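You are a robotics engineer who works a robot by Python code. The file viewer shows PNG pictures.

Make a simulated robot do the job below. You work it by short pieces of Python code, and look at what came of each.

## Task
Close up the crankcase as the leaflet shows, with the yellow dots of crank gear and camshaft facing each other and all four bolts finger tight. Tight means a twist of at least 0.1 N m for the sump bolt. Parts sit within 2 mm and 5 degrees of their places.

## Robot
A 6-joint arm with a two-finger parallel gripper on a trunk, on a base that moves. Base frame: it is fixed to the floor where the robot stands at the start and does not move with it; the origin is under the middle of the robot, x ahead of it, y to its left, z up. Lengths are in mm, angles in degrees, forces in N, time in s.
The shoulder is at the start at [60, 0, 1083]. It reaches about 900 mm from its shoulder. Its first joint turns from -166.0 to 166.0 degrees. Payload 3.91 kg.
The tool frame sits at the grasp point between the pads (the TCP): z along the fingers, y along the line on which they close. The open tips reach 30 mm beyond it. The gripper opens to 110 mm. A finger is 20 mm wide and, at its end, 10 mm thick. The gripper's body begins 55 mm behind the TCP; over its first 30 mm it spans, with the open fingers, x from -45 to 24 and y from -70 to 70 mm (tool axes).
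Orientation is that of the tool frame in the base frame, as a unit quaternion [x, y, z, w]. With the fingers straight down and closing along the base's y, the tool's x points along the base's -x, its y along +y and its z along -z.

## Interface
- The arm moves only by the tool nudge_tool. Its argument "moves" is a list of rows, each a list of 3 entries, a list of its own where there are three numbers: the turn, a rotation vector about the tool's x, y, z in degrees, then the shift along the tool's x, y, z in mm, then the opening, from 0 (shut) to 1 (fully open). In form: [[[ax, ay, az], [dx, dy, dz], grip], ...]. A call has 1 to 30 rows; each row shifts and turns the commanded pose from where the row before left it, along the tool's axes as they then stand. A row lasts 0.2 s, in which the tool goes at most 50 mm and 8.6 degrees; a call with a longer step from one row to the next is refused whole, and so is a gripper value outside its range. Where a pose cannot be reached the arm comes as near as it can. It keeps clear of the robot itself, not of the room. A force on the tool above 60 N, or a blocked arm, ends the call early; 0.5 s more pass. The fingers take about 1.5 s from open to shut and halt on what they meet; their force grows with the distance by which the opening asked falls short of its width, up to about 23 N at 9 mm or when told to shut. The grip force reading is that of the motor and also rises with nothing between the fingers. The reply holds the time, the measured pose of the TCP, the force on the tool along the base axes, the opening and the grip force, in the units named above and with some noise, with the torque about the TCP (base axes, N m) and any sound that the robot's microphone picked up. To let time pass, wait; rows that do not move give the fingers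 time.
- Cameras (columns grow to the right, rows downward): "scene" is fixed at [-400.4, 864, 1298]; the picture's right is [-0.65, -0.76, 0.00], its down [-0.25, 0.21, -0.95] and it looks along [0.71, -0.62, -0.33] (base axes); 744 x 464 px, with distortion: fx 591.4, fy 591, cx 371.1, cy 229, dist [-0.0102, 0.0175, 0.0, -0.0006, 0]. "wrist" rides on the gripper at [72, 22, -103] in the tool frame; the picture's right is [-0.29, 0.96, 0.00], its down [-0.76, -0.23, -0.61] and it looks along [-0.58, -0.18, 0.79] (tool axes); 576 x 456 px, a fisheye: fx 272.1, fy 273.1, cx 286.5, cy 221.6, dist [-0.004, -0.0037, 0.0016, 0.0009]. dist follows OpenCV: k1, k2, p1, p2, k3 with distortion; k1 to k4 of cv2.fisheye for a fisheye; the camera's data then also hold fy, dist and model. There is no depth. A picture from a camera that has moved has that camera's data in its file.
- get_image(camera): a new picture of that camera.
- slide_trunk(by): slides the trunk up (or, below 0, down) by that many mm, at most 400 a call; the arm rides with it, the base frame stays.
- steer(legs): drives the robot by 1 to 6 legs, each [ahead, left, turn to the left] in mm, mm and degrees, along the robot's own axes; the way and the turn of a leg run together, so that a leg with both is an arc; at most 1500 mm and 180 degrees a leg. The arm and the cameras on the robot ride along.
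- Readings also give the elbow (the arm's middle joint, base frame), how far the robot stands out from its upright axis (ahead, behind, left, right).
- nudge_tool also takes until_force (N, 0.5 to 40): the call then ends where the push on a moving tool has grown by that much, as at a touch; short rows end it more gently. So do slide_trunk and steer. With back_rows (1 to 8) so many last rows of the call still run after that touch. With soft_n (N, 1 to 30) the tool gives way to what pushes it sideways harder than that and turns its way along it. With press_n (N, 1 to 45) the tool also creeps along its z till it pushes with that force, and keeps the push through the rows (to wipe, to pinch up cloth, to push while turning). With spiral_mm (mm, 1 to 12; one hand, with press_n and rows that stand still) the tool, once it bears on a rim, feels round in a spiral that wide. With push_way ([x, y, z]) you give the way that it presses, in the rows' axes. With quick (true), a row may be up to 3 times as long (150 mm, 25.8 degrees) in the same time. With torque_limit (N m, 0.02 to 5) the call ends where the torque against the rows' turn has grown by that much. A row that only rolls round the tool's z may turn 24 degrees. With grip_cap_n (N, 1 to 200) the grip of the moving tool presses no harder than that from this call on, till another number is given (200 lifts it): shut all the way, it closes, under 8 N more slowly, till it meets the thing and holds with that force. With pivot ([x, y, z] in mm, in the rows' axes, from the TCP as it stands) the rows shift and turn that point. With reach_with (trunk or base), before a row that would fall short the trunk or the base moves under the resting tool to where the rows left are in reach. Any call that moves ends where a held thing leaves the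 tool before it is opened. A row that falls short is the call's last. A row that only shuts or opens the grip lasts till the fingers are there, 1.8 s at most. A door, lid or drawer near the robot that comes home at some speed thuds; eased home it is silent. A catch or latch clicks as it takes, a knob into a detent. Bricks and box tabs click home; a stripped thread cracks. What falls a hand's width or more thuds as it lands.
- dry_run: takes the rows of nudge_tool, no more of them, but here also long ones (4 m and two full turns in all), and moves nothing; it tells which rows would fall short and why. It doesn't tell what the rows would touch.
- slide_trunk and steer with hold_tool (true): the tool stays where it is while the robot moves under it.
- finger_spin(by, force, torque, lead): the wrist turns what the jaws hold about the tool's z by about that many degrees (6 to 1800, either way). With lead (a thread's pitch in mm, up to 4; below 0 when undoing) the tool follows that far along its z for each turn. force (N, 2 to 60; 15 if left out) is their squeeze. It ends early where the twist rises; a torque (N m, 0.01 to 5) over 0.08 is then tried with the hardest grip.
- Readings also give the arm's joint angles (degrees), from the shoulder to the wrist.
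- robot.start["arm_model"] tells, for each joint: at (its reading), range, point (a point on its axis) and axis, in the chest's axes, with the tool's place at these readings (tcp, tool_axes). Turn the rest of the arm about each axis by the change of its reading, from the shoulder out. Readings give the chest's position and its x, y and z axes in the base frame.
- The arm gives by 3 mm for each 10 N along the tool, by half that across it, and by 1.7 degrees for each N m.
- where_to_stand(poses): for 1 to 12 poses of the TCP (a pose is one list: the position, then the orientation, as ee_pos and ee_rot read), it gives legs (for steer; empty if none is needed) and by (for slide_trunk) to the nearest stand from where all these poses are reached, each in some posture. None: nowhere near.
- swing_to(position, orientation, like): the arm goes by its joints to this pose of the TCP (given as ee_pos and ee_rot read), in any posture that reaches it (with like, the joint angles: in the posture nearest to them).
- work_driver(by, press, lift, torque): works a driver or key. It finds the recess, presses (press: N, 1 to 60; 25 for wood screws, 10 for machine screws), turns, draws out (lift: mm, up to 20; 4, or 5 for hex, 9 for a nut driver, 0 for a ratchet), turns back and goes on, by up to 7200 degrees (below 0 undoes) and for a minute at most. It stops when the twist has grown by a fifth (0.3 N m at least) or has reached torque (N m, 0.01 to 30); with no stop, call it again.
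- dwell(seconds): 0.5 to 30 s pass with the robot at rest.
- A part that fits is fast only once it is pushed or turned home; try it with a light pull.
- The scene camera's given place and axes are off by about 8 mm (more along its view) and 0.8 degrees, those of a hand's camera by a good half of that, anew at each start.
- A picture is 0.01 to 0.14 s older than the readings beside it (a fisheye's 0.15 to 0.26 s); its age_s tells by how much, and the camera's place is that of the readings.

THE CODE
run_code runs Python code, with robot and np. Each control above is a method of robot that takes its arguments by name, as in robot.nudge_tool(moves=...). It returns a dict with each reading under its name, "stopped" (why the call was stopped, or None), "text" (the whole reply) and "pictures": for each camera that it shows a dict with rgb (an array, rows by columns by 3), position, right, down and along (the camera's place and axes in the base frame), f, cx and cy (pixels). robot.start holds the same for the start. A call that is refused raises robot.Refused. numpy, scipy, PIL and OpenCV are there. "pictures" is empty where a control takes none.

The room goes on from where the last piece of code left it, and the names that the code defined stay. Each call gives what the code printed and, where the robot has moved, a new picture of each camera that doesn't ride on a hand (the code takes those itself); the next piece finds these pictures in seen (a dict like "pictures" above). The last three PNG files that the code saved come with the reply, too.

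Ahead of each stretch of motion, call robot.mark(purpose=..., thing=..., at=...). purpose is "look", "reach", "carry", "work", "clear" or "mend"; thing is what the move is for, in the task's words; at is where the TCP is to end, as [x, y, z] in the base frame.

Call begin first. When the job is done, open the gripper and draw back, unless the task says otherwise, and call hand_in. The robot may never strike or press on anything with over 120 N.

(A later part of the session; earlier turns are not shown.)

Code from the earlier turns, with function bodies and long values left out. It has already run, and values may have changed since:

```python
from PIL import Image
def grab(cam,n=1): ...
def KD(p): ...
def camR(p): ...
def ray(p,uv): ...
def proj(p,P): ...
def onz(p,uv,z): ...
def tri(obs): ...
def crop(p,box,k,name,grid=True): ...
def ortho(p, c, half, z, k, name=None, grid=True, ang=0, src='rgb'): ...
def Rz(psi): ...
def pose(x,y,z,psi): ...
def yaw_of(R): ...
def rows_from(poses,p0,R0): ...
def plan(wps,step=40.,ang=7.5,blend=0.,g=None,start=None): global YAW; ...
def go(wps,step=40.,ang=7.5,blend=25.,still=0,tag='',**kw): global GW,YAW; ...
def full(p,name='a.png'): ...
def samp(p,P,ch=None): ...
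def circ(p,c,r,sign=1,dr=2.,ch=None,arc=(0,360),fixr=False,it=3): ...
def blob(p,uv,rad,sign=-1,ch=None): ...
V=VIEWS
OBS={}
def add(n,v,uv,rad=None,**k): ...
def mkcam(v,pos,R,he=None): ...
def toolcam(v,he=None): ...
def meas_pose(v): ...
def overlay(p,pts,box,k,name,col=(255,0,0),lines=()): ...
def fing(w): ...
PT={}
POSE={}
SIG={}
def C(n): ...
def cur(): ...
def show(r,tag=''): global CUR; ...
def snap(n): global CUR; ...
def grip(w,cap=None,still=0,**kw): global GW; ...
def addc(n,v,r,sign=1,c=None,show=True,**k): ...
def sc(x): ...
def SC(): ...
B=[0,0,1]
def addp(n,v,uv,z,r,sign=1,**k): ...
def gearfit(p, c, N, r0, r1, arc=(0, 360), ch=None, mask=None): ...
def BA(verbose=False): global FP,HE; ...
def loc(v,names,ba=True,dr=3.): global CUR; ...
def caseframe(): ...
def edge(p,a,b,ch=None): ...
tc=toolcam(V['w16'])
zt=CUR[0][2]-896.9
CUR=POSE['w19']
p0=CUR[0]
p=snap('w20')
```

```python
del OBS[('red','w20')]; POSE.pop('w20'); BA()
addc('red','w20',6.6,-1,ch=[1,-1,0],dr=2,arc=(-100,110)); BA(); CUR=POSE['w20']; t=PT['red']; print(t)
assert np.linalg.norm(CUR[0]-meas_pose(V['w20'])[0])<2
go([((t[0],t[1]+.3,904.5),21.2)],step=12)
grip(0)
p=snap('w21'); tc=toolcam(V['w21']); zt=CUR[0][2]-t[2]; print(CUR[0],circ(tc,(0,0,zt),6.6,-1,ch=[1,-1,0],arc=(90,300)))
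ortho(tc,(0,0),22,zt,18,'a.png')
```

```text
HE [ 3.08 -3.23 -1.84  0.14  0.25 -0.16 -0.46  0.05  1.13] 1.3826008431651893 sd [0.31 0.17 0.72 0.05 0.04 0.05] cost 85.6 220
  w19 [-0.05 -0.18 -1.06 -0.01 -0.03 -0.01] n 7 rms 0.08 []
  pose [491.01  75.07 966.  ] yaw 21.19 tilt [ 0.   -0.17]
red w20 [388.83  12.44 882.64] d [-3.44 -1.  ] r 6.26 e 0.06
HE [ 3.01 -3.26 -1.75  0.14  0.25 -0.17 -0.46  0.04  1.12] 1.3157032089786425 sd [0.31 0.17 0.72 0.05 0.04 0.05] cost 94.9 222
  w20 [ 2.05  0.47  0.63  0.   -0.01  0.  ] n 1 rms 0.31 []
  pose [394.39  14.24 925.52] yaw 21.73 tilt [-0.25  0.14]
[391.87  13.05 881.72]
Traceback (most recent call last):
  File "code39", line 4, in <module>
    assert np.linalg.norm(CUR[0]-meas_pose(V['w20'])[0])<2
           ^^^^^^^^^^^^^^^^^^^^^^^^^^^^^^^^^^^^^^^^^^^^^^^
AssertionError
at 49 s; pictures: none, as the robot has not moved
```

```python
del OBS[('red','w20')]; POSE.pop('w20'); BA()
loc('w20',['kNL','kND','gNR'],dr=5)
ims=[ortho(C(v),(392,13),20,882.5,12) for v in ('w14','w17','w19','w20','w8','w6')]
Image.fromarray(np.vstack([np.hstack(ims[:3]),np.hstack(ims[3:])])).save('a.png')
print(circ(C('w20'),PT['red'],6.6,-1,ch=[1,-1,0],dr=3,arc=(-100,110)))
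```

```text
HE [ 3.08 -3.23 -1.84  0.14  0.25 -0.16 -0.46  0.05  1.13] 1.3826217845228468 sd [0.31 0.17 0.72 0.05 0.04 0.05] cost 85.6 220
  w19 [-0.05 -0.18 -1.06 -0.01 -0.03 -0.01] n 7 rms 0.08 []
  pose [491.01  75.07 966.  ] yaw 21.19 tilt [ 0.   -0.17]
kNL d [-1.25  4.88] r 2.85 e 0.39 REJECT | kND d [1.23 2.13] r 4.55 e 0.41 REJECT | gNR d [ 4.42 -2.68] r 3.63 e 0.33 REJECT | 
HE [ 3.08 -3.23 -1.84  0.14  0.25 -0.16 -0.46  0.05  1.13] 1.3826031963569434 sd [0.31 0.17 0.72 0.05 0.04 0.05] cost 85.6 220
  w19 [-0.05 -0.18 -1.06 -0.01 -0.03 -0.01] n 7 rms 0.08 []
  pose [491.01  75.07 966.  ] yaw 21.19 tilt [ 0.   -0.17]
(array([388.81,  12.43, 882.64]), np.float64(6.26476588416144), 0.055734029920230466)
at 49 s; pictures: a.png
```

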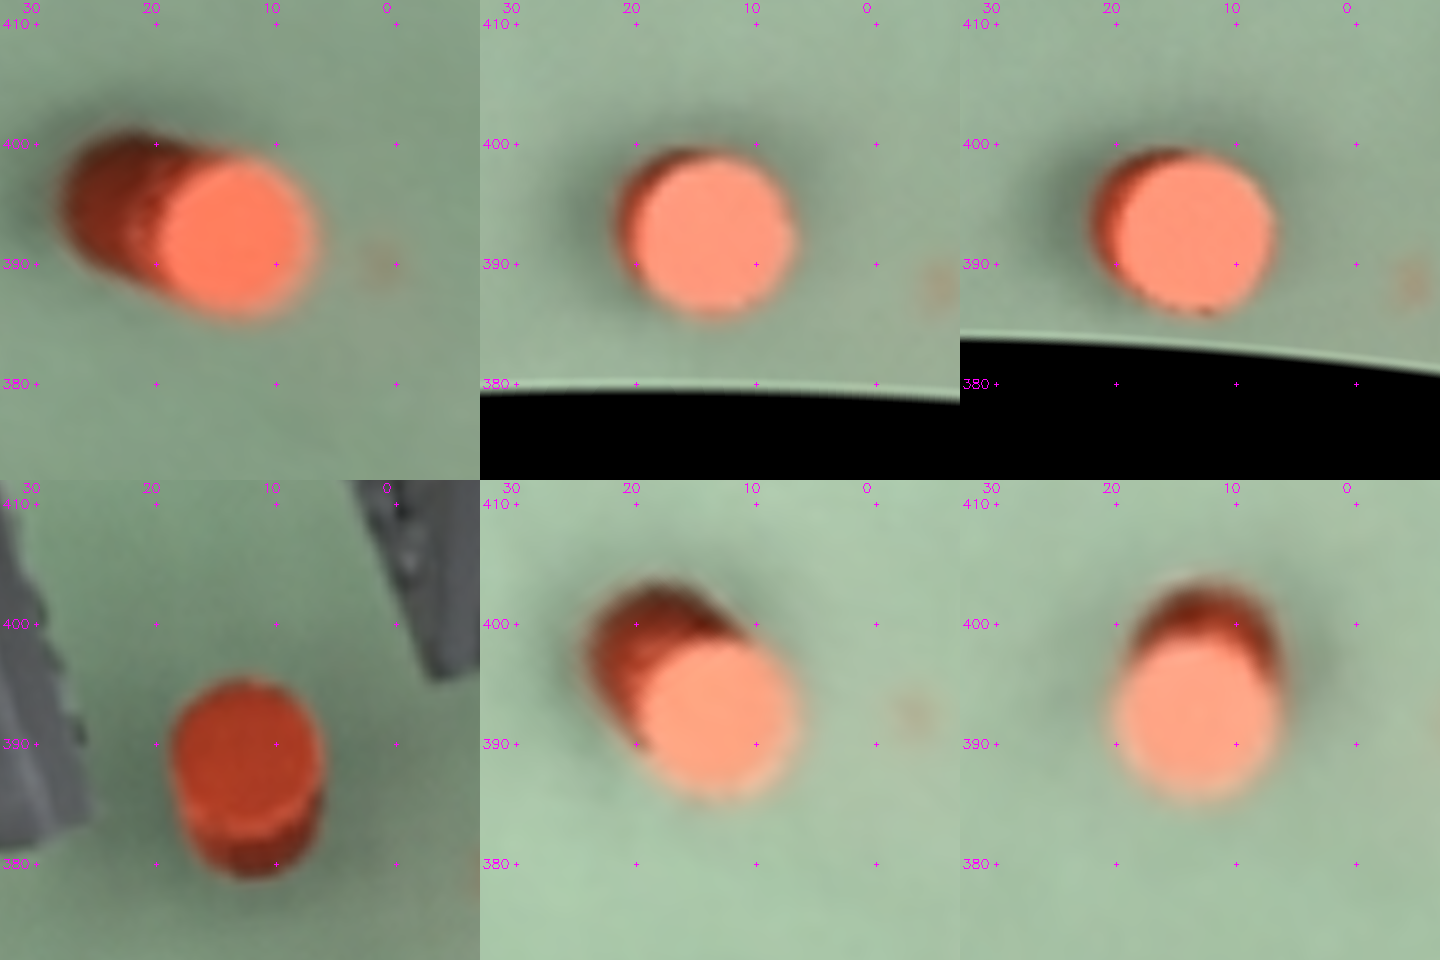

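```python
import time
old=V['w20']; time.sleep(.4); p=snap('w20'); print(old['position'],V['w20']['position'],old['age_s'],V['w20']['age_s'],np.abs(old['fl']-V['w20']['fl']).mean())
print(circ(C('w20'),PT['red'],6.6,-1,ch=[1,-1,0],dr=3,arc=(-100,110)))
overlay(C('w20'),[PT[k] for k in ('kNL','kND','gNR','red','cNR','cND')],(0,120,576,350),2.5 and 3,'a.png')
```

```text
[ 317.7    6.6 1028. ] [ 317.7    6.6 1028. ] 0.183 0.183 8.087725
(array([388.77,  12.42, 882.64]), np.float64(6.282584503553603), 0.032178606942876886)
Traceback (most recent call last):
  File "code41", line 5, in <module>
    overlay(C('w20'),[PT[k] for k in ('kNL','kND','gNR','red','cNR','cND')],(0,120,576,350),2.5 and 3,'a.png')
                      ~~^^^
KeyError: 'cNR'
at 49 s; pictures: none, as the robot has not moved
```

```python
LAG={'w1':(42,-150,0,0),'w2':(257,155,-116,5),'w3':(9,3,-102,-2.7),'w6':(-58,403,75,100),'w7':(-40,137,-2,26.5),'w8':(0,1,-28,0),'w10':(0,-27,-45,-5),'w12':(0,0,-1,0),'w13':(0,0,-1,0),'w15':(0,0,-1,0),'w17':(0,0,-1,0),'w20':(0,0,-1,0)}
class Prior:
    __array_priority__=1000; __array_ufunc__=None
    sd=np.array([.55,.55,.55,.07,.07,.07])
    def __rtruediv__(s,d):
        if getattr(s,'key',None)!=tuple(OBS):
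            cnt={}
            for (m,v) in OBS: cnt[m]=cnt.get(m,0)+1
            vs=[v for v in V if any(v==b and cnt[a]>=2 for a,b in OBS)]; W=[];M=[]
            for v in vs:
                L=np.zeros(6)
                if v in LAG: l=np.array(LAG[v],float); l/=np.linalg.norm(l[:3]); L=-np.r_[l[:3],0,0,l[3]]
                W.append(np.linalg.inv(np.linalg.cholesky(np.diag(s.sd**2)+2.5**2*np.outer(L,L)))); M.append(2*L)
            s.W=np.array(W); s.M=np.array(M); s.key=tuple(OBS)
        return np.einsum('nij,nj->ni',s.W,d-s.M)
PS=Prior()
addc('red','w20',6.6,-1,ch=[1,-1,0],dr=3,arc=(-100,110)); BA(True)
CUR=meas_pose(V['w20']); t=PT['red']
go([((t[0],t[1]+.3,t[2]+22),21.2)],step=12)
grip(0)
p=snap('w21'); tc=toolcam(V['w21']); zt=CUR[0][2]-t[2]; print(CUR[0],circ(tc,(0,0,zt),6.6,-1,ch=[1,-1,0],arc=(90,300)))
ortho(tc,(0,0),22,zt,18,'a.png')
```

```text
red w20 [388.77  12.42 882.64] d [-3.5  -1.01] r 6.28 e 0.03
HE [ 2.95 -3.25 -1.69  0.15  0.24 -0.15 -0.47  0.04  1.11] 1.2736469890507456 sd [0.24 0.15 0.63 0.05 0.04 0.04] cost 96.1 222
  w0 [ 0.48  0.65 -0.59 -0.    0.01 -0.  ] n 11 rms 0.14 []
  w1 [-0.15  0.89  0.14  0.01 -0.02  0.01] n 3 rms 0.10 []
  w2 [ 0.82  0.26 -0.31 -0.03 -0.01 -0.01] n 13 rms 0.13 []
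  w3 [-0.7  -0.2   1.61  0.01  0.01 -0.04] n 8 rms 0.11 []
  w4 [ 0.36 -0.08  0.43 -0.03  0.03  0.06] n 9 rms 0.12 []
  w6 [-0.59  0.19  0.2  -0.    0.01  0.03] n 9 rms 0.21 []
  w7 [-0.15 -0.98 -0.11 -0.04  0.05 -0.23] n 8 rms 0.19 []
  w8 [ 0.35  0.39 -0.08  0.04 -0.03 -0.04] n 6 rms 0.11 []
  w9 [ 0.21 -0.45  0.3   0.03 -0.04  0.03] n 6 rms 0.09 []
  w10 [-0.28 -1.49  0.26 -0.01  0.01 -0.06] n 11 rms 0.16 []
  w11 [ 0.03  0.26 -0.38  0.02  0.02  0.02] n 5 rms 0.11 []
  w12 [-0.65  0.86 -0.3   0.04  0.01 -0.02] n 8 rms 0.10 []
  w13 [ 0.15 -0.29  1.14  0.01  0.01 -0.02] n 7 rms 0.09 []
  w14 [ 0.51 -0.09  0.33  0.01 -0.    0.02] n 6 rms 0.14 []
  w15 [-0.81 -0.19  0.52 -0.01  0.    0.02] n 2 rms 0.05 []
  w17 [0.63 0.09 1.76 0.06 0.05 0.04] n 9 rms 0.15 []
  w18 [ 0.03  0.21 -0.09 -0.03 -0.03  0.02] n 7 rms 0.11 []
  w19 [-0.07 -0.3  -0.75 -0.01 -0.02 -0.01] n 7 rms 0.08 []
  w20 [ 0.33  0.31  5.92  0.   -0.    0.  ] n 1 rms 0.16 []
  pose [392.67  14.08 930.82] yaw 21.73 tilt [-0.25  0.14]
    gNR [ 577.61 -200.62  882.83] 10
    gNL [511.91 -22.48 882.8 ] 7
    gND [527.37 -70.14 882.9 ] 6
    gFL [633.9   22.76 882.84] 3
    cNL [ 591.8  -237.88  890.89] 6
    dot [ 563.41 -337.24  883.39] 4
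    gFR [ 699.33 -155.65  882.85] 5
    gFD [678.69 -94.1  882.95] 6
    gear0 [ 578.67 -343.76  882.7 ] 4
    cND [ 607.03 -285.27  890.92] 4
    dw1 [ 502.66 -271.55  893.69] 4
    kNR [473.57  38.01 956.69] 8
    kFR [595.42  83.14 956.62] 3
    kND [423.27 168.55 956.73] 10
    kFD [574.84 144.75 956.72] 5
    gov [366.24  83.52 897.15] 9
    kFL [529.81 261.43 956.59] 6
    camb [507.41 134.41 897.03] 4
    pin [490.61  74.31 948.45] 6
    key [472.14 190.91 933.16] 2
    cFD [ 759.27 -309.34  890.38] 2
    dw2 [ 515.35 -304.55  890.99] 3
    cam0 [ 479.06 -177.68  917.19] 2
    dot1 [490.35 180.86 930.72] 5
    red [392.17  13.19 882.54] 8
    kNL [407.84 216.24 956.72] 4
 t 49.6 pos [391.3, 13.7, 904.4] yaw 21.20 tilt [-0.06  0.34] F [1.1, 0.9, -0.2] T [-0.01, 0.03, -0.01] w 25.6 gf 0.0 stop None
grip t 50.5 pos [390.8, 13.7, 904.9] yaw 20.98 tilt [0.23 0.04] F [0.4, -0.4, 1.6] T [-0.02, -0.03, -0.01] w 12.1 gf 23.3 stop None
    {'mean force': [0.22, -0.42, 0.59]}
[391.11  13.28 904.61] (array([-1.26, -0.61, 22.08]), np.float64(5.275488466027939), 0.2120322628655451)
at 50 s; pictures: scene, a.png
```

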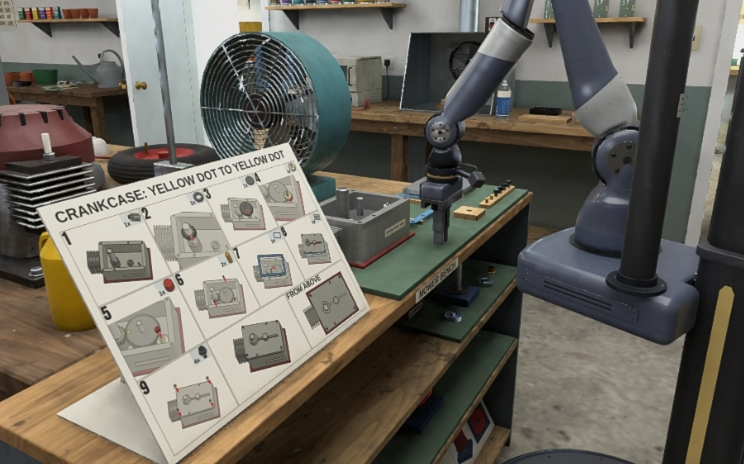

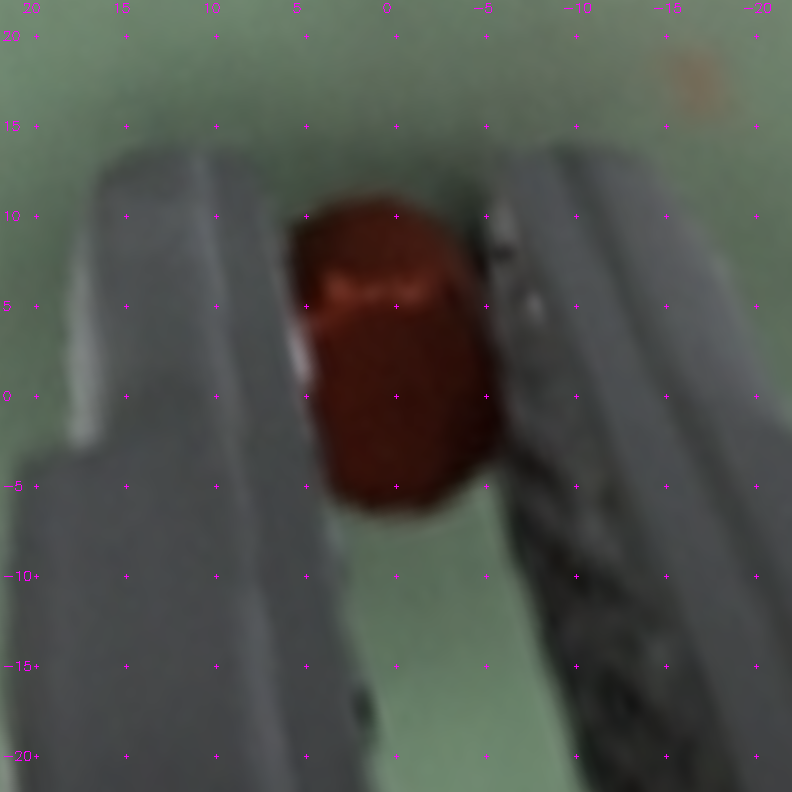

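```python
p0=CUR[0]; t=PT['pin']-Rz(21.2).apply([-.2,-.3,0]); print(t)
robot.mark(purpose='carry',thing='red cap',at=[t[0],t[1],978])
go([(p0+[0,0,112],21.2),((t[0],t[1],1018),21.2),((t[0],t[1],992),21.2)],blend=30,step=35,still=1)
p=snap('w22'); loc('w22',['kND','kNL','kNR','gNL','gND','gNR','dot1']); crop(p,(220,110,400,260),7,'a.png')
```

```text
[490.32  74.52 948.45]
 t 52.4 pos [491.2, 74.0, 990.5] yaw 21.43 tilt [-0.11 -0.02] F [0.5, -1.2, -0.4] T [-0.03, -0.01, 0.0] w 12.1 gf 23.5 stop None
kND d [-1.   -1.74] r 3.81 e 0.04  | kNL d [-0.71 -2.81] r 4.09 e 0.04  | kNR d [-2.02  1.04] r 4.31 e 0.04  | gNL d [-2.05  1.73] r 4.11 e 0.08  | gND d [-2.37  2.49] r 3.99 e 0.08  | gNR d [-2.7   4.15] r 4.07 e 0.09  | dot1 d [-2.01 -1.55] r 2.85 e 0.04  | 
HE [ 2.85 -3.28 -1.57  0.16  0.25 -0.17 -0.48  0.04  1.1 ] 1.188147588171472 sd [0.24 0.14 0.63 0.05 0.04 0.04] cost 124.6 236
  w22 [ 0.72 -0.38  2.49 -0.02  0.01 -0.02] n 7 rms 0.10 []
  pose [491.45  73.63 992.72] yaw 21.34 tilt [-0.04 -0.07]
at 52 s; pictures: scene, a.png
```

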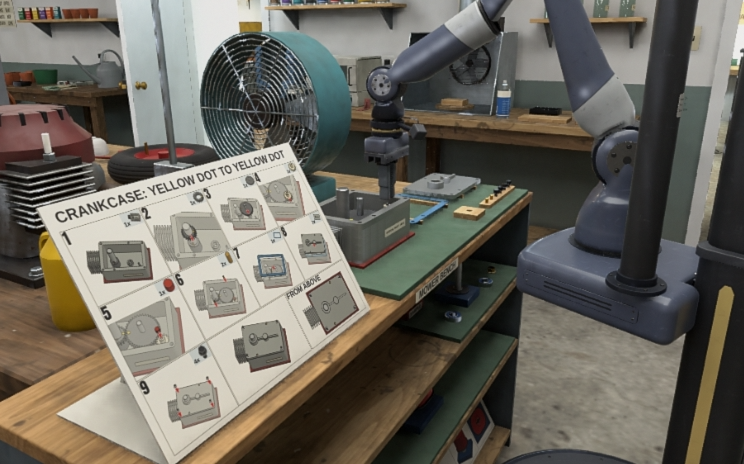

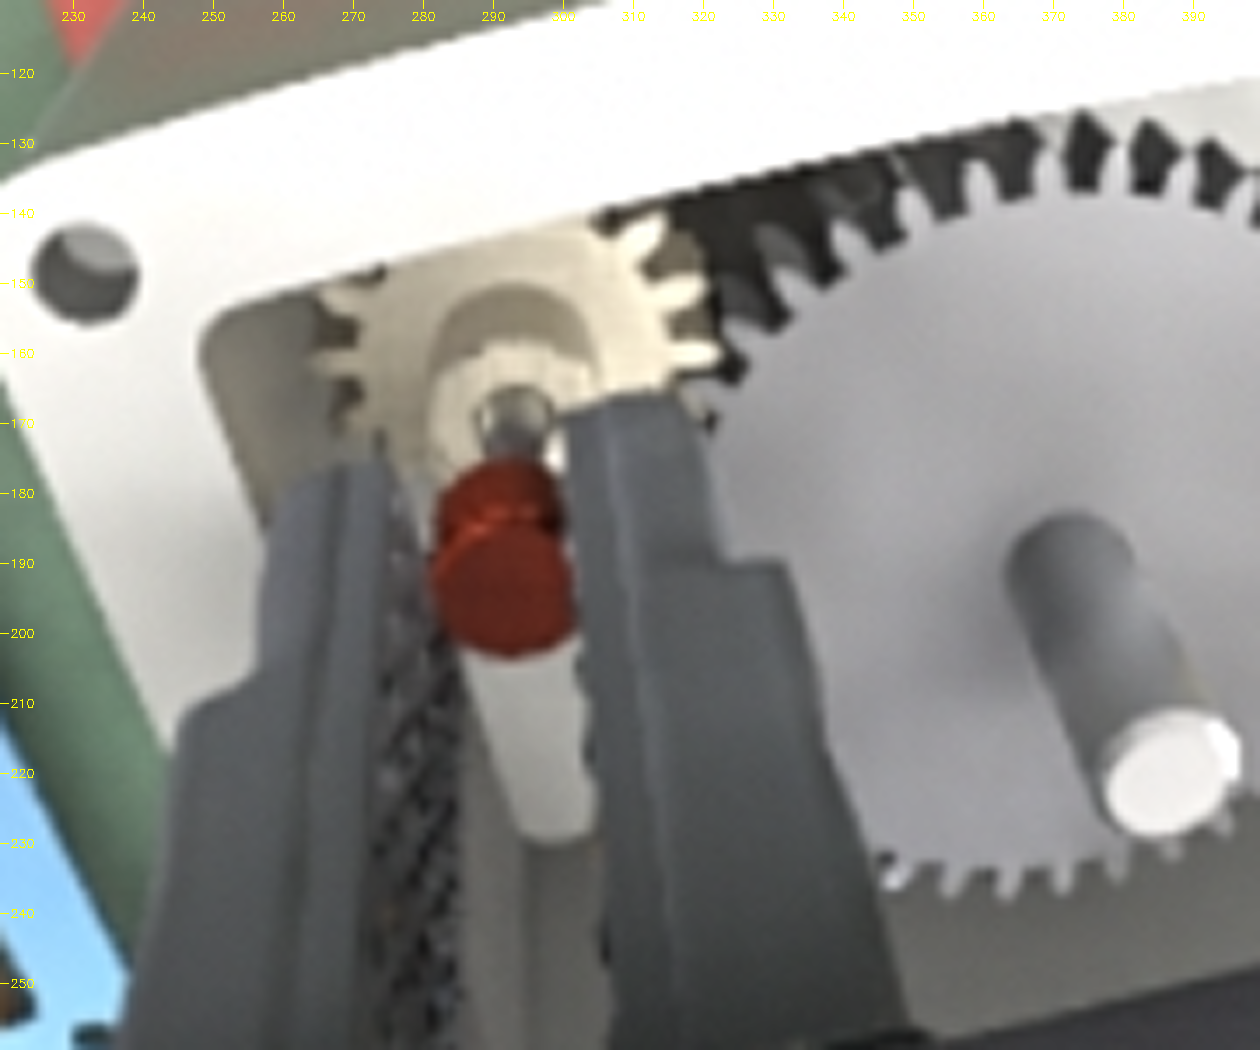

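```python
LAG['w22']=(0,0,-1,0); PS.key=None; BA()
tc=toolcam(V['w22']); print(circ(tc,(0,0,22.1),6.6,-1,ch=[1,-1,0],arc=(130,300),dr=1.2))
CUR=(np.r_[POSE['w22'][0][:2],990.6],POSE['w22'][1]); t=PT['pin']-Rz(21.2).apply([-.2,-.3,0]); print(t)
go([((t[0],t[1],987),21.2),((t[0],t[1],972),21.2)],step=2,blend=1,until_force=6)
p=snap('w23'); loc('w23',['kND','kNL','kNR','gNL','gND','gNR','dot1']); crop(p,(220,110,400,260),7,'a.png')
```

```text
HE [ 2.91 -3.28 -1.63  0.15  0.25 -0.16 -0.48  0.04  1.11] 1.2306785353317113 sd [0.24 0.14 0.63 0.05 0.04 0.04] cost 100.2 236
  w22 [ 0.69 -0.44  2.98 -0.01  0.01 -0.02] n 7 rms 0.08 []
  pose [491.42  73.58 993.2 ] yaw 21.34 tilt [-0.03 -0.06]
(array([-0.38, -0.19, 22.1 ]), np.float64(6.0591536598590405), 0.09829148165377832)
[490.28  74.56 948.37]
 t 54.7 pos [490.1, 75.7, 982.4] yaw 21.43 tilt [-0.11 -0.02] F [0.6, -0.3, -0.4] T [-0.01, -0.01, 0.0] w 12.1 gf 23.1 stop stopped in row 9: the force on the tool changed by as much as was asked; the commanded pose now lies on the row's line, as far along as the tool got
    {'stopped in row 9': "the force on the tool changed by as much as was asked; the commanded pose now lies on the row's line, as far along as the tool got"}
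kND d [-0.05  0.8 ] r 3.90 e 0.04  | kNL d [-0.17  1.14] r 4.20 e 0.08  | kNR d [ 0.32 -0.15] r 4.39 e 0.04  | gNL d [ 0.31 -0.41] r 4.23 e 0.08  | gND d [ 0.12 -0.35] r 3.98 e 0.10  | gNR d [ 0.73 -0.99] r 4.25 e 0.12  | dot1 d [0.24 0.71] r 3.01 e 0.10  | 
HE [ 2.91 -3.28 -1.63  0.15  0.25 -0.15 -0.48  0.04  1.11] 1.2359940598339623 sd [0.24 0.14 0.62 0.05 0.04 0.04] cost 104.3 250
  w23 [ 0.09 -0.06 -0.75 -0.01 -0.02 -0.01] n 7 rms 0.09 []
  pose [489.72  74.94 981.73] yaw 21.37 tilt [-0.   -0.02]
at 55 s; pictures: scene, a.png
```

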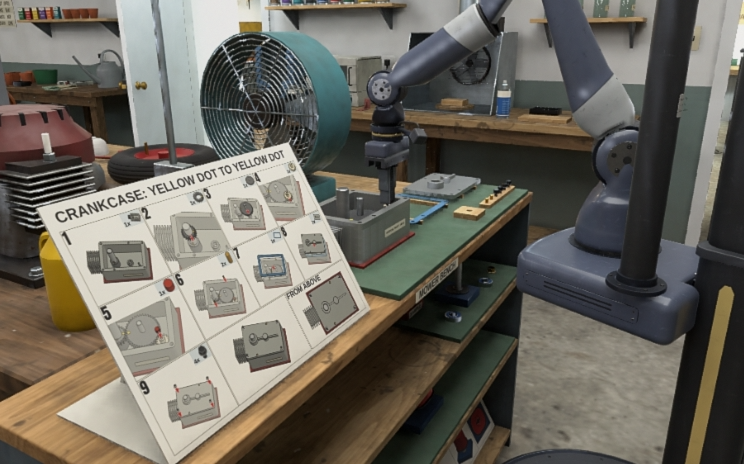

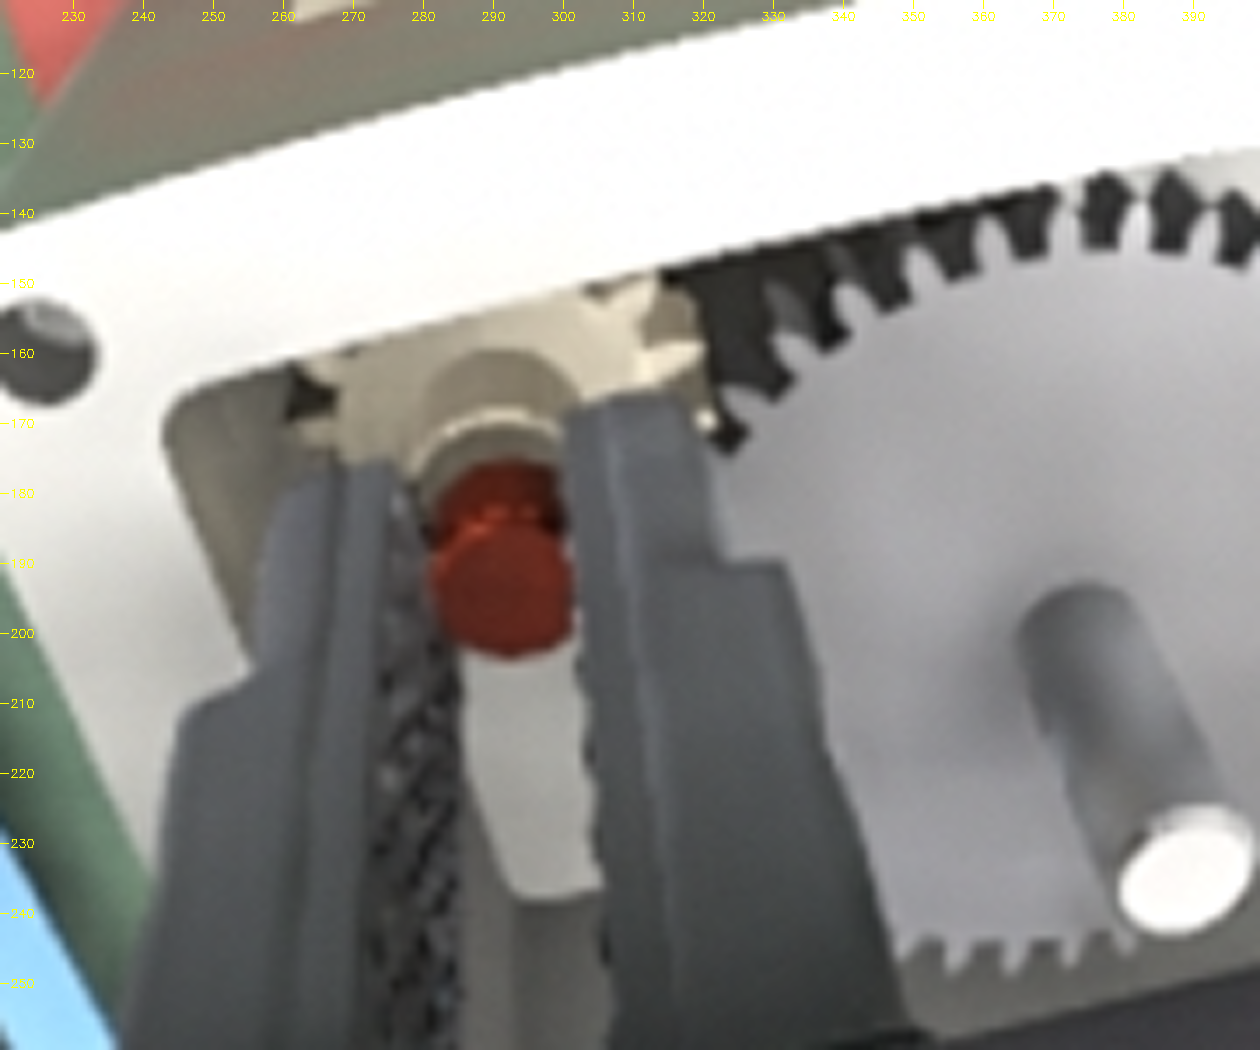

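```python
robot.mark(purpose='work',thing='red cap',at=[490.4,74.55,977])
r=go([((490.4,74.55,981.8),21.3),((490.4,74.55,972),21.3)],step=1.5,blend=.1,until_force=10)
p=snap('w24'); loc('w24',['kND','kNL','kNR','gNL','gND','gNR','dot1']); crop(p,(220,110,400,260),7,'a.png')
```

```text
t 57.0 pos [488.8, 74.8, 978.0] yaw 20.87 tilt [-0.09 -0.13] F [0.1, -0.5, 2.0] T [0.01, 0.01, 0.02] w 12.1 gf 23.6 stop stopped in row 9: the force on the tool changed by as much as was asked; the commanded pose now lies on the row's line, as far along as the tool got
    {'stopped in row 9': "the force on the tool changed by as much as was asked; the commanded pose now lies on the row's line, as far along as the tool got"}
kND d [-0.71  0.38] r 3.84 e 0.04  | kNL d [-0.7  0.3] r 4.18 e 0.07  | kNR d [-0.71  0.3 ] r 4.38 e 0.05  | gNL d [-1.04  0.4 ] r 4.09 e 0.06  | gND d [-0.8   0.21] r 4.06 e 0.04  | gNR d [-1.01 -0.02] r 4.12 e 0.16  | dot1 d [-0.81  0.29] r 3.09 e 0.08  | 
HE [ 2.88 -3.31 -1.56  0.15  0.26 -0.16 -0.48  0.04  1.1 ] 1.1847188810601552 sd [0.24 0.14 0.62 0.05 0.04 0.04] cost 108.9 264
  w24 [ 0.69 -0.29  0.    0.02 -0.03  0.03] n 7 rms 0.10 []
  pose [489.81  74.46 977.66] yaw 20.87 tilt [-0.   -0.05]
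at 57 s; pictures: scene, a.png
```

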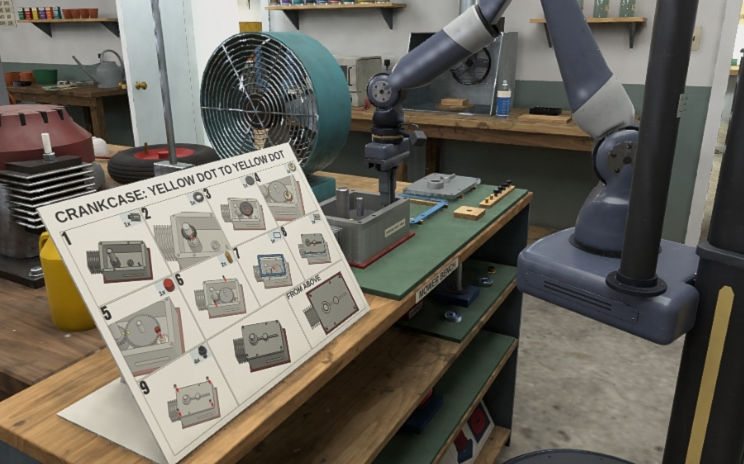

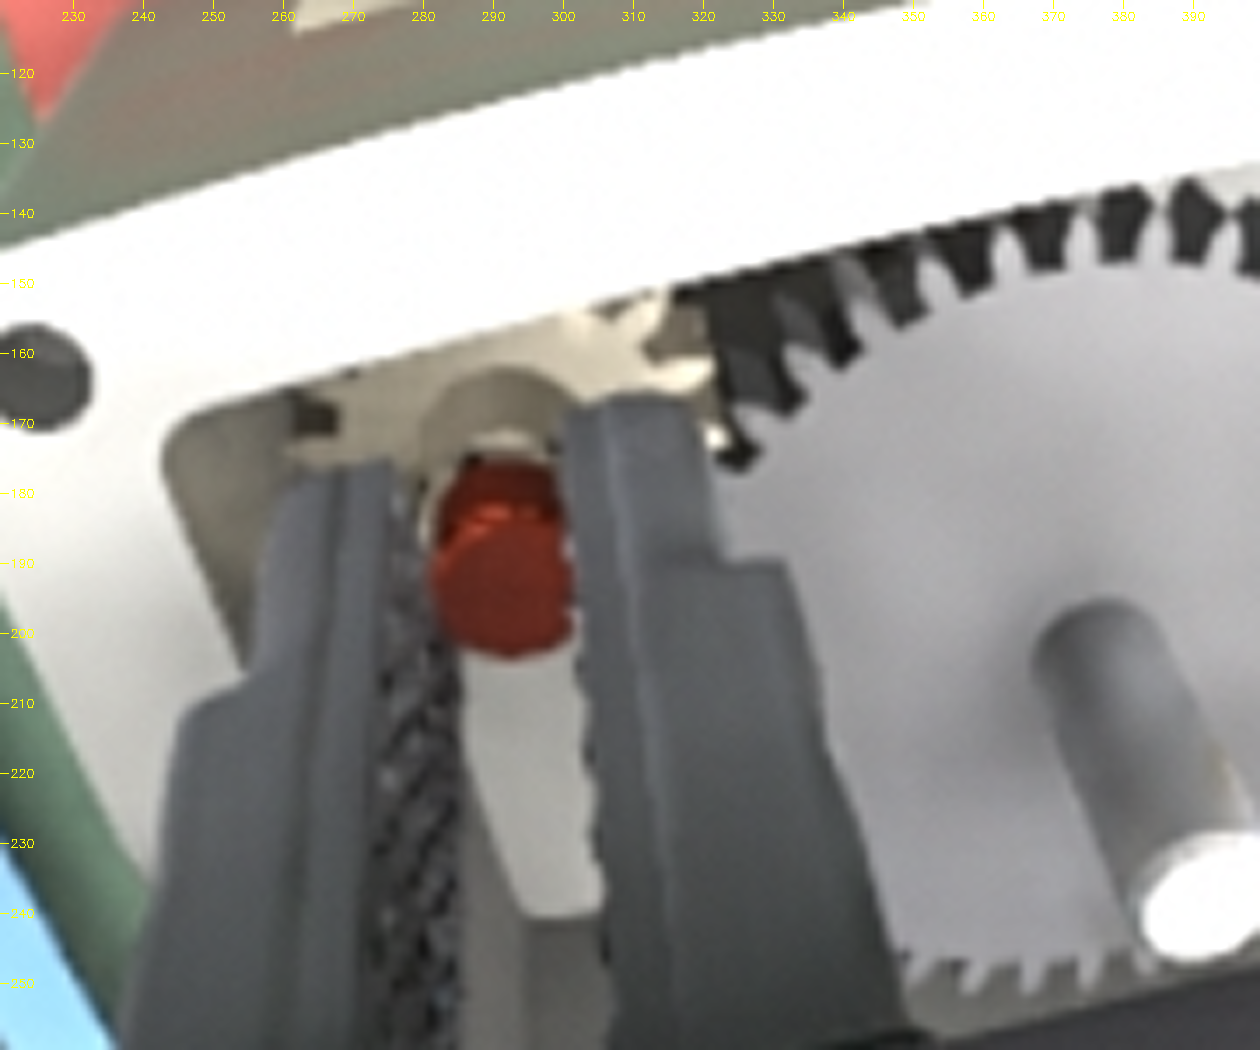

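```python
robot.mark(purpose='clear',thing='red cap',at=[490,74.5,1005])
grip(18); CUR=POSE['w24']; p0=CUR[0]
t=PT['dw1']
robot.mark(purpose='reach',thing='dowel pin',at=[t[0],t[1],915])
go([(p0+[0,0,40],20.8,18),((t[0],t[1],1000),20.3,22),((t[0],t[1],938),20.3,22)],blend=20,still=3)
p=snap('w25'); full(p); loc('w25',['gNR','cNL','cND','gND']); ortho(C('w25'),(510,-290),(35,50),892,12,'b.png'); ortho(C('w11'),(510,-290),(35,50),892,12,'c.png')
```

```text
grip t 57.6 pos [488.6, 75.2, 976.8] yaw 20.87 tilt [-0.09 -0.13] F [0.2, 0.5, -0.4] T [0.02, 0.0, -0.01] w 18.2 gf 0.1 stop None
    {'mean force': [0.26, -0.34, 0.94]}
 t 61.3 pos [505.4, -270.1, 937.4] yaw 20.51 tilt [-0.04  0.23] F [0.1, 0.3, 0.1] T [0.0, 0.02, -0.01] w 21.4 gf 0.1 stop None
    {'mean force': [0.17, -0.04, -0.09]}
gNR d [0.14 1.14] r 4.42 e 0.26 REJECT | cNL d [-1.5 -2.2] r 4.92 e 0.37 REJECT | cND d [-0.84  1.79] r 4.26 e 0.34 REJECT | gND d [-0.43  0.72] r 4.24 e 0.08  | 
HE [ 2.86 -3.3  -1.54  0.15  0.25 -0.15 -0.49  0.04  1.1 ] 1.173012249420842 sd [0.24 0.14 0.62 0.05 0.04 0.04] cost 110.1 266
  w25 [ 0.36 -0.26 -0.12 -0.01 -0.   -0.02] n 1 rms 0.06 []
  pose [ 504.91 -269.68  936.76] yaw 20.48 tilt [-0.09  0.26]
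at 61 s; pictures: scene, a.png, b.png, c.png
```

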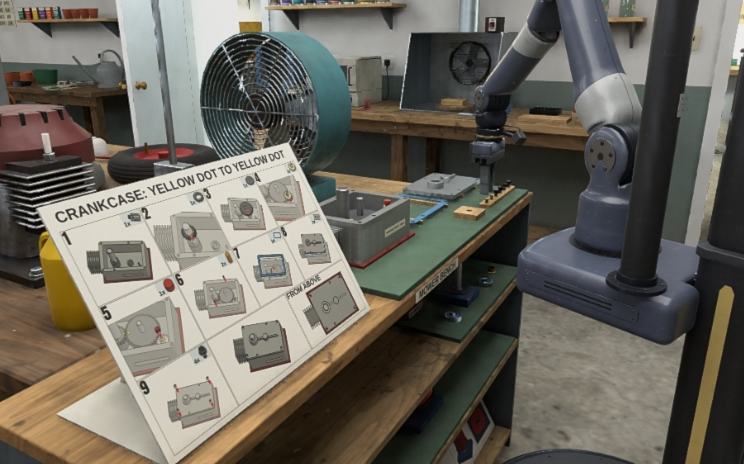

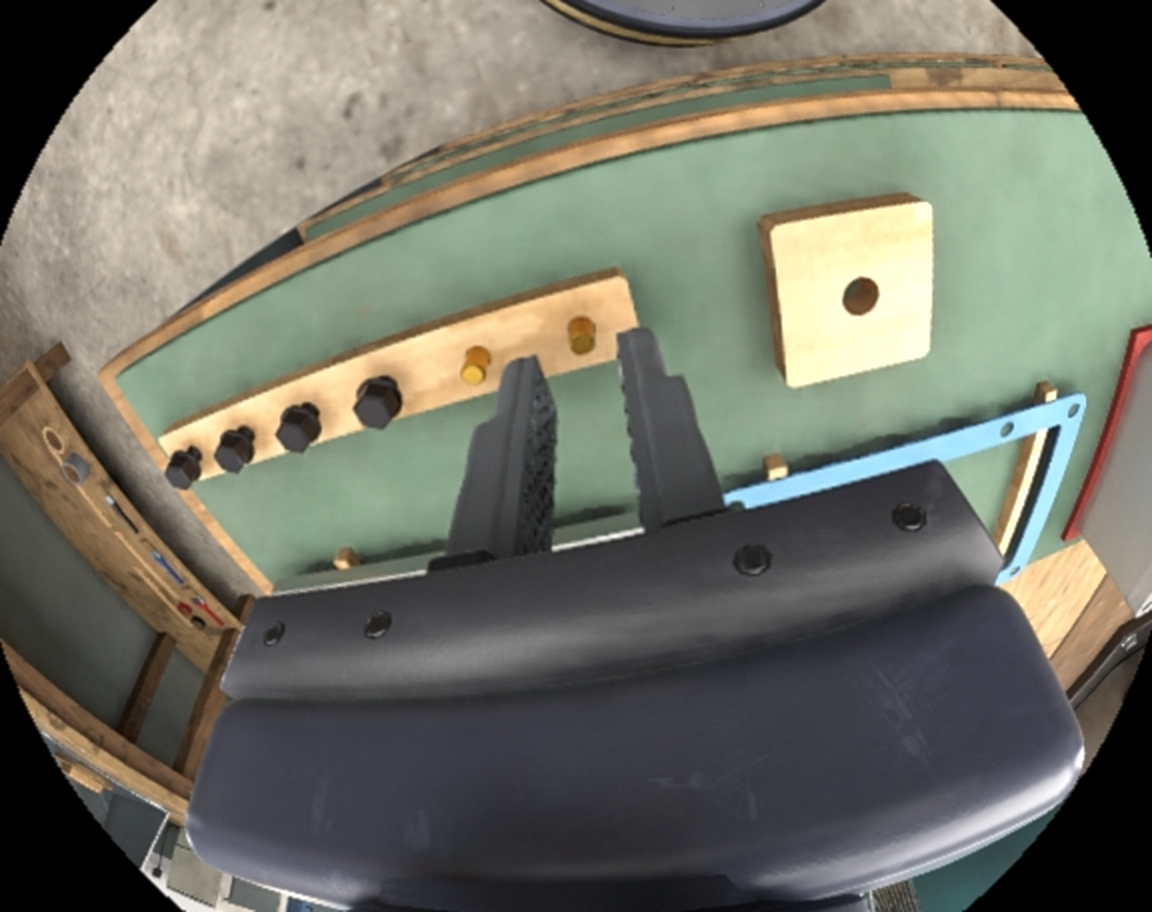

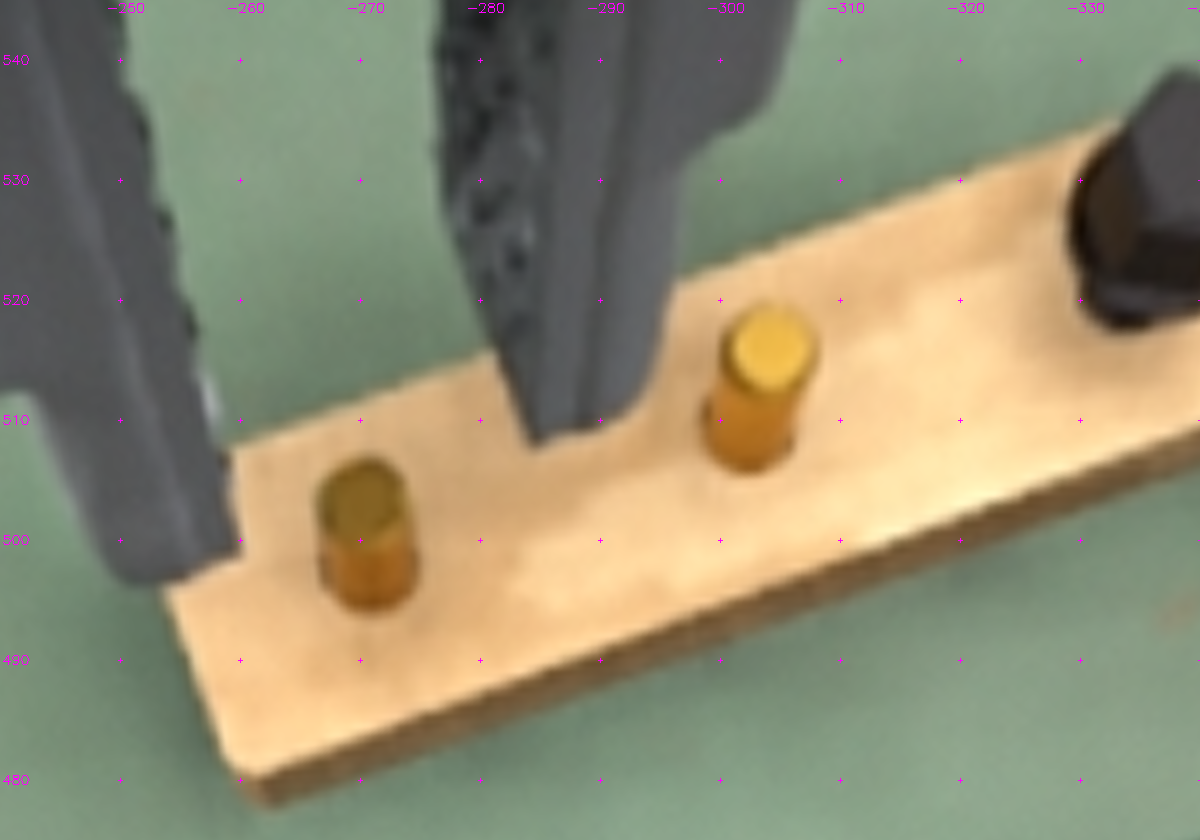

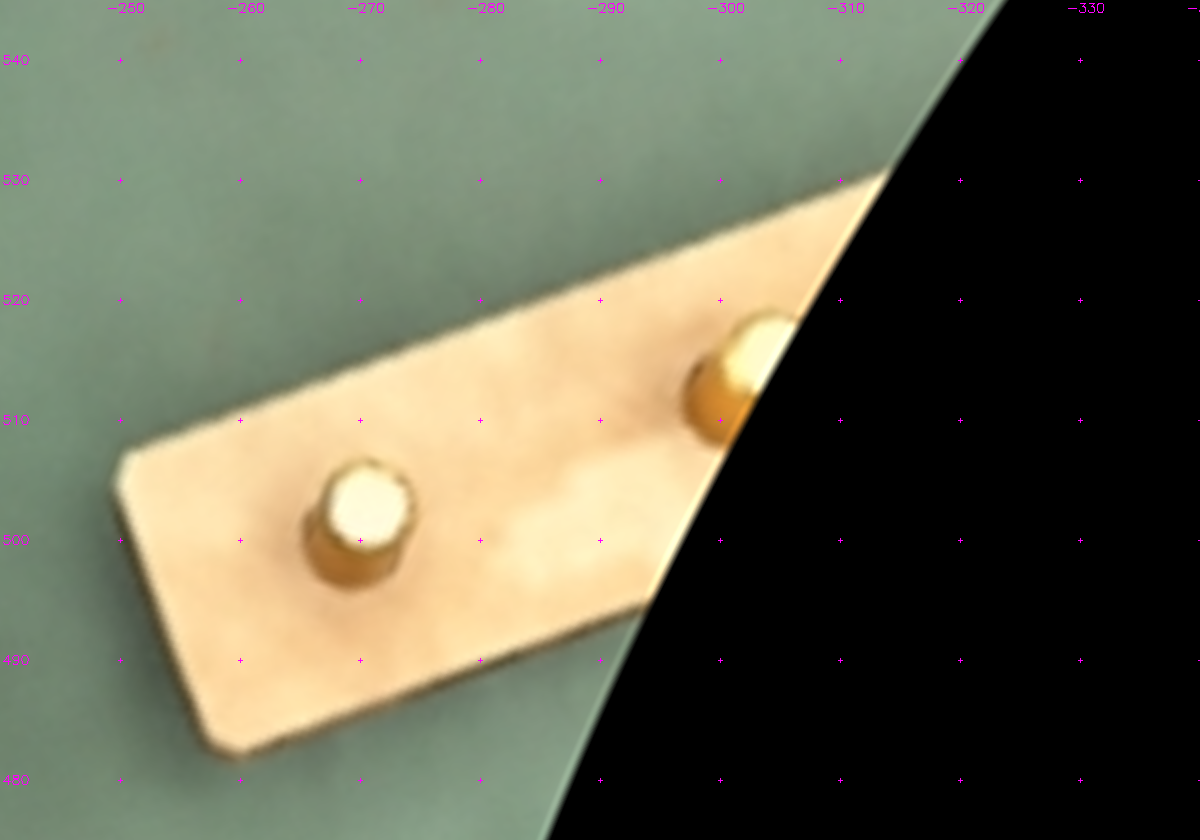

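```python
add('dw1','w25',proj(C('w25'),(503.2,-270.1,892))[0]); add('dw2','w25',proj(C('w25'),(515.9,-304.2,892))[0]); addc('dw1','w11',3.2,-1,c=(502.8,-270.7,892),ch=B,dr=1)
for v in ('w2',): OBS.pop(('dw1',v))
SIG['dw1']=.3
loc('w25',['gNL']); print(PT['dw1'],PT['dw2'])
t=PT['dw1']
go([((t[0]-.1,t[1]+.3,t[2]+23.5),20.3,18)],step=12)
grip(0,still=1)
p=snap('w26'); add('dw2','w26',proj(C('w26'),circ(C('w26'),PT['dw2'],3.1,-1,ch=[0,1,0],dr=1.5)[0])[0]); loc('w26',['gNL','gND'])
tc=toolcam(V['w26']); zt=CUR[0][2]-t[2]; print(zt)
ortho(tc,(0,0),22,zt,18,'a.png'); full(p,'b.png')
```

```text
dw1 w11 [ 502.66 -270.66  892.  ] d [-0.14  0.04] r 3.20 e 0.07
gNL d [ 0.04 -0.05] r 4.32 e 0.12  | 
HE [ 2.89 -3.31 -1.58  0.15  0.25 -0.15 -0.48  0.04  1.11] 1.2009756652533203 sd [0.23 0.14 0.62 0.05 0.03 0.04] cost 125.6 272
  w25 [-0.01 -0.68 -0.15  0.04 -0.   -0.07] n 4 rms 0.20 []
  pose [ 504.54 -270.1   936.72] yaw 20.43 tilt [-0.09  0.32]
[ 502.71 -270.69  892.31] [ 515.3  -304.52  892.08]
 t 62.3 pos [500.2, -270.2, 916.3] yaw 20.39 tilt [ 0.13 -0.09] F [0.3, 0.6, -1.1] T [-0.01, -0.03, 0.0] w 17.9 gf 0.1 stop None
grip t 63.3 pos [500.5, -270.6, 916.2] yaw 20.39 tilt [ 0.13 -0.09] F [1.5, -1.2, 0.2] T [-0.02, -0.01, 0.0] w 6.7 gf 22.4 stop None
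    {'mean force': [0.39, -0.72, 0.2]}
gNL d [0.26 0.63] r 4.22 e 0.17  | gND d [0.22 0.43] r 4.19 e 0.12  | 
HE [ 2.9  -3.3  -1.59  0.15  0.25 -0.15 -0.48  0.04  1.11] 1.208852600811583 sd [0.23 0.14 0.62 0.05 0.03 0.03] cost 126.4 278
  w26 [-0.05  0.15 -0.33 -0.    0.   -0.01] n 3 rms 0.04 []
  pose [ 500.78 -270.52  915.1 ] yaw 20.41 tilt [ 0.22 -0.16]
22.78951370621462
at 63 s; pictures: scene, a.png, b.png
```

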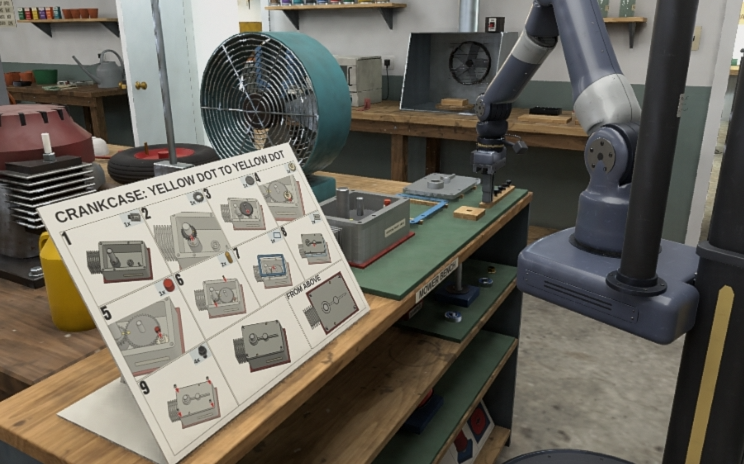

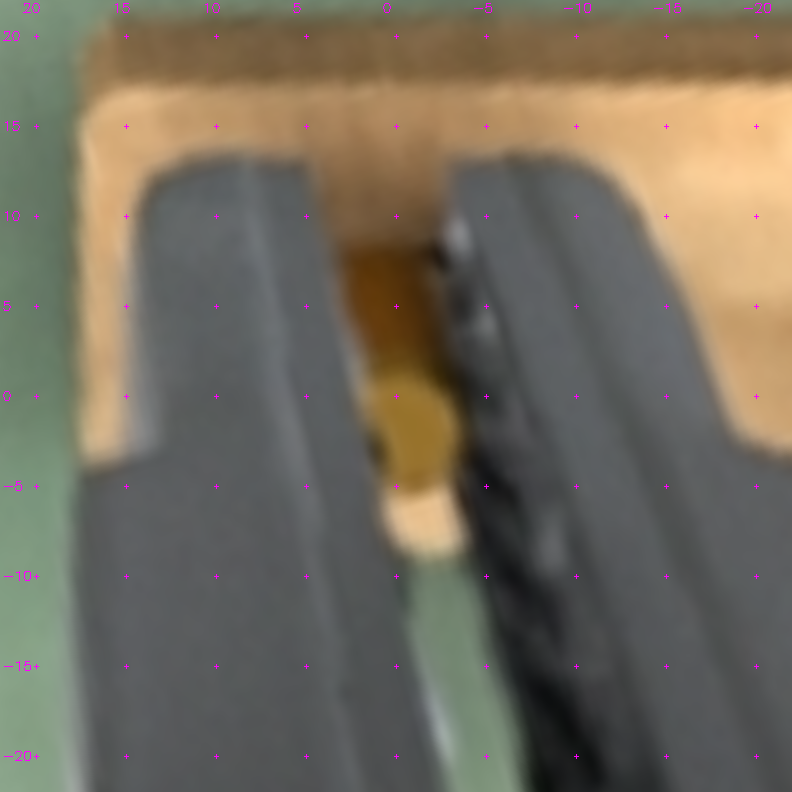

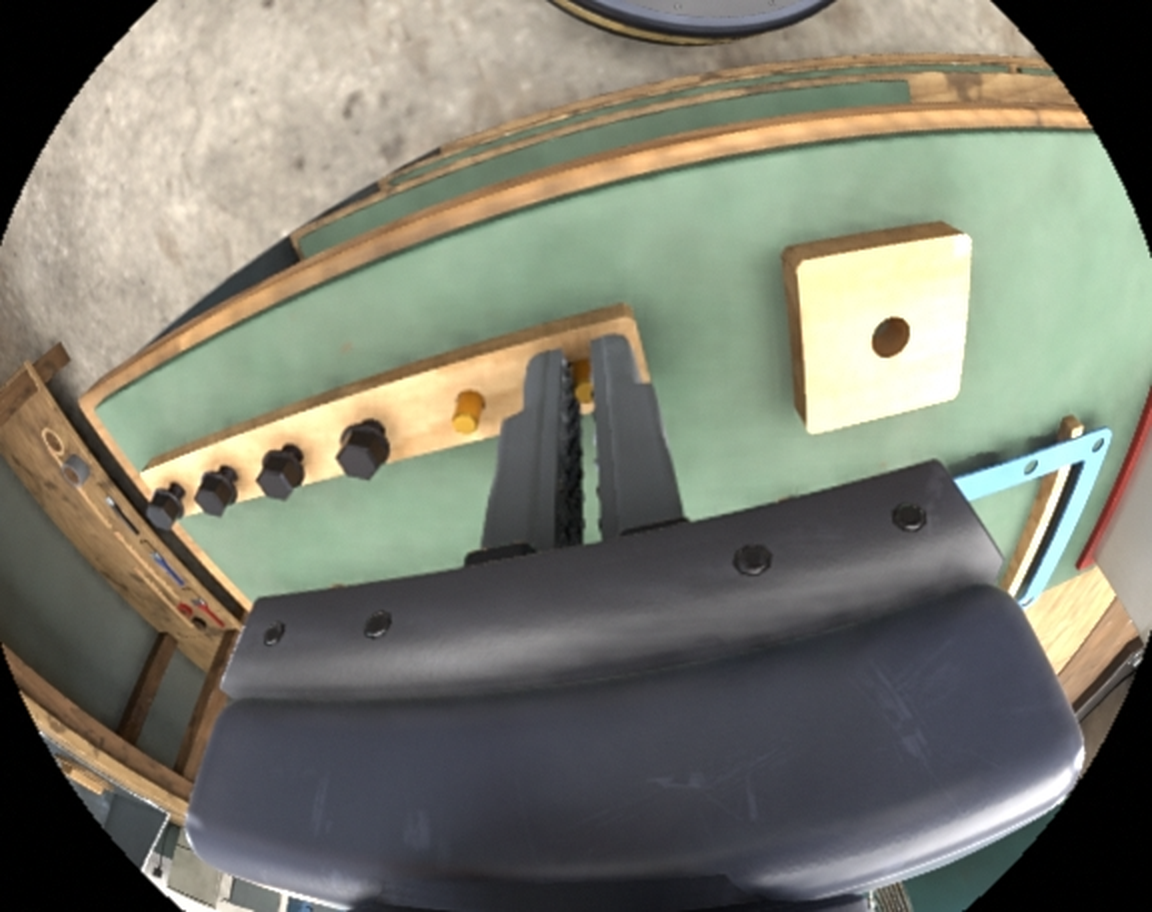

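```python
p0=CUR[0]; off=np.array([-1.75,-.55,0]); t=PT['kND']-Rz(20.3).apply(off); print(t)
robot.mark(purpose='carry',thing='dowel pin',at=[t[0],t[1],990])
go([(p0+[0,0,115],20.3),((t[0],t[1],1032),20.3),((t[0],t[1],1010),20.3)],blend=40,still=2)
p=snap('w27'); LAG['w27']=(0,0,-1,0); loc('w27',['kNL','kNR','kFL','dot1']); crop(p,(220,110,400,260),7,'a.png'); crop(SC(),(330,160,420,240),10,'b.png'); ortho(toolcam(V['w27']),(0,0),22,43,18,'c.png')
```

```text
[421.35 168.52 956.81]
 t 67.6 pos [423.1, 169.2, 1010.6] yaw 19.92 tilt [-0.43 -0.19] F [-0.6, -0.7, -1.1] T [0.02, -0.02, -0.01] w 6.7 gf 22.6 stop None
    {'mean force': [0.08, 0.08, -0.31]}
kNL d [ 0.15 -0.9 ] r 4.34 e 0.04  | kNR d [ 0.23 -0.73] r 4.23 e 0.07  | kFL d [0.82 0.36] r 3.62 e 0.72 REJECT | dot1 d [ 0.18 -2.35] r 1.93 e 0.23 REJECT | 
HE [ 2.87 -3.3  -1.58  0.15  0.25 -0.15 -0.49  0.04  1.1 ] 1.1922565744792846 sd [0.23 0.14 0.62 0.05 0.03 0.03] cost 129.0 282
  w27 [-0.17  0.66  0.14  0.02  0.01 -0.01] n 2 rms 0.05 []
  pose [ 423.2   170.1  1010.71] yaw 19.93 tilt [-0.39 -0.16]
at 68 s; pictures: scene, a.png, b.png, c.png
```

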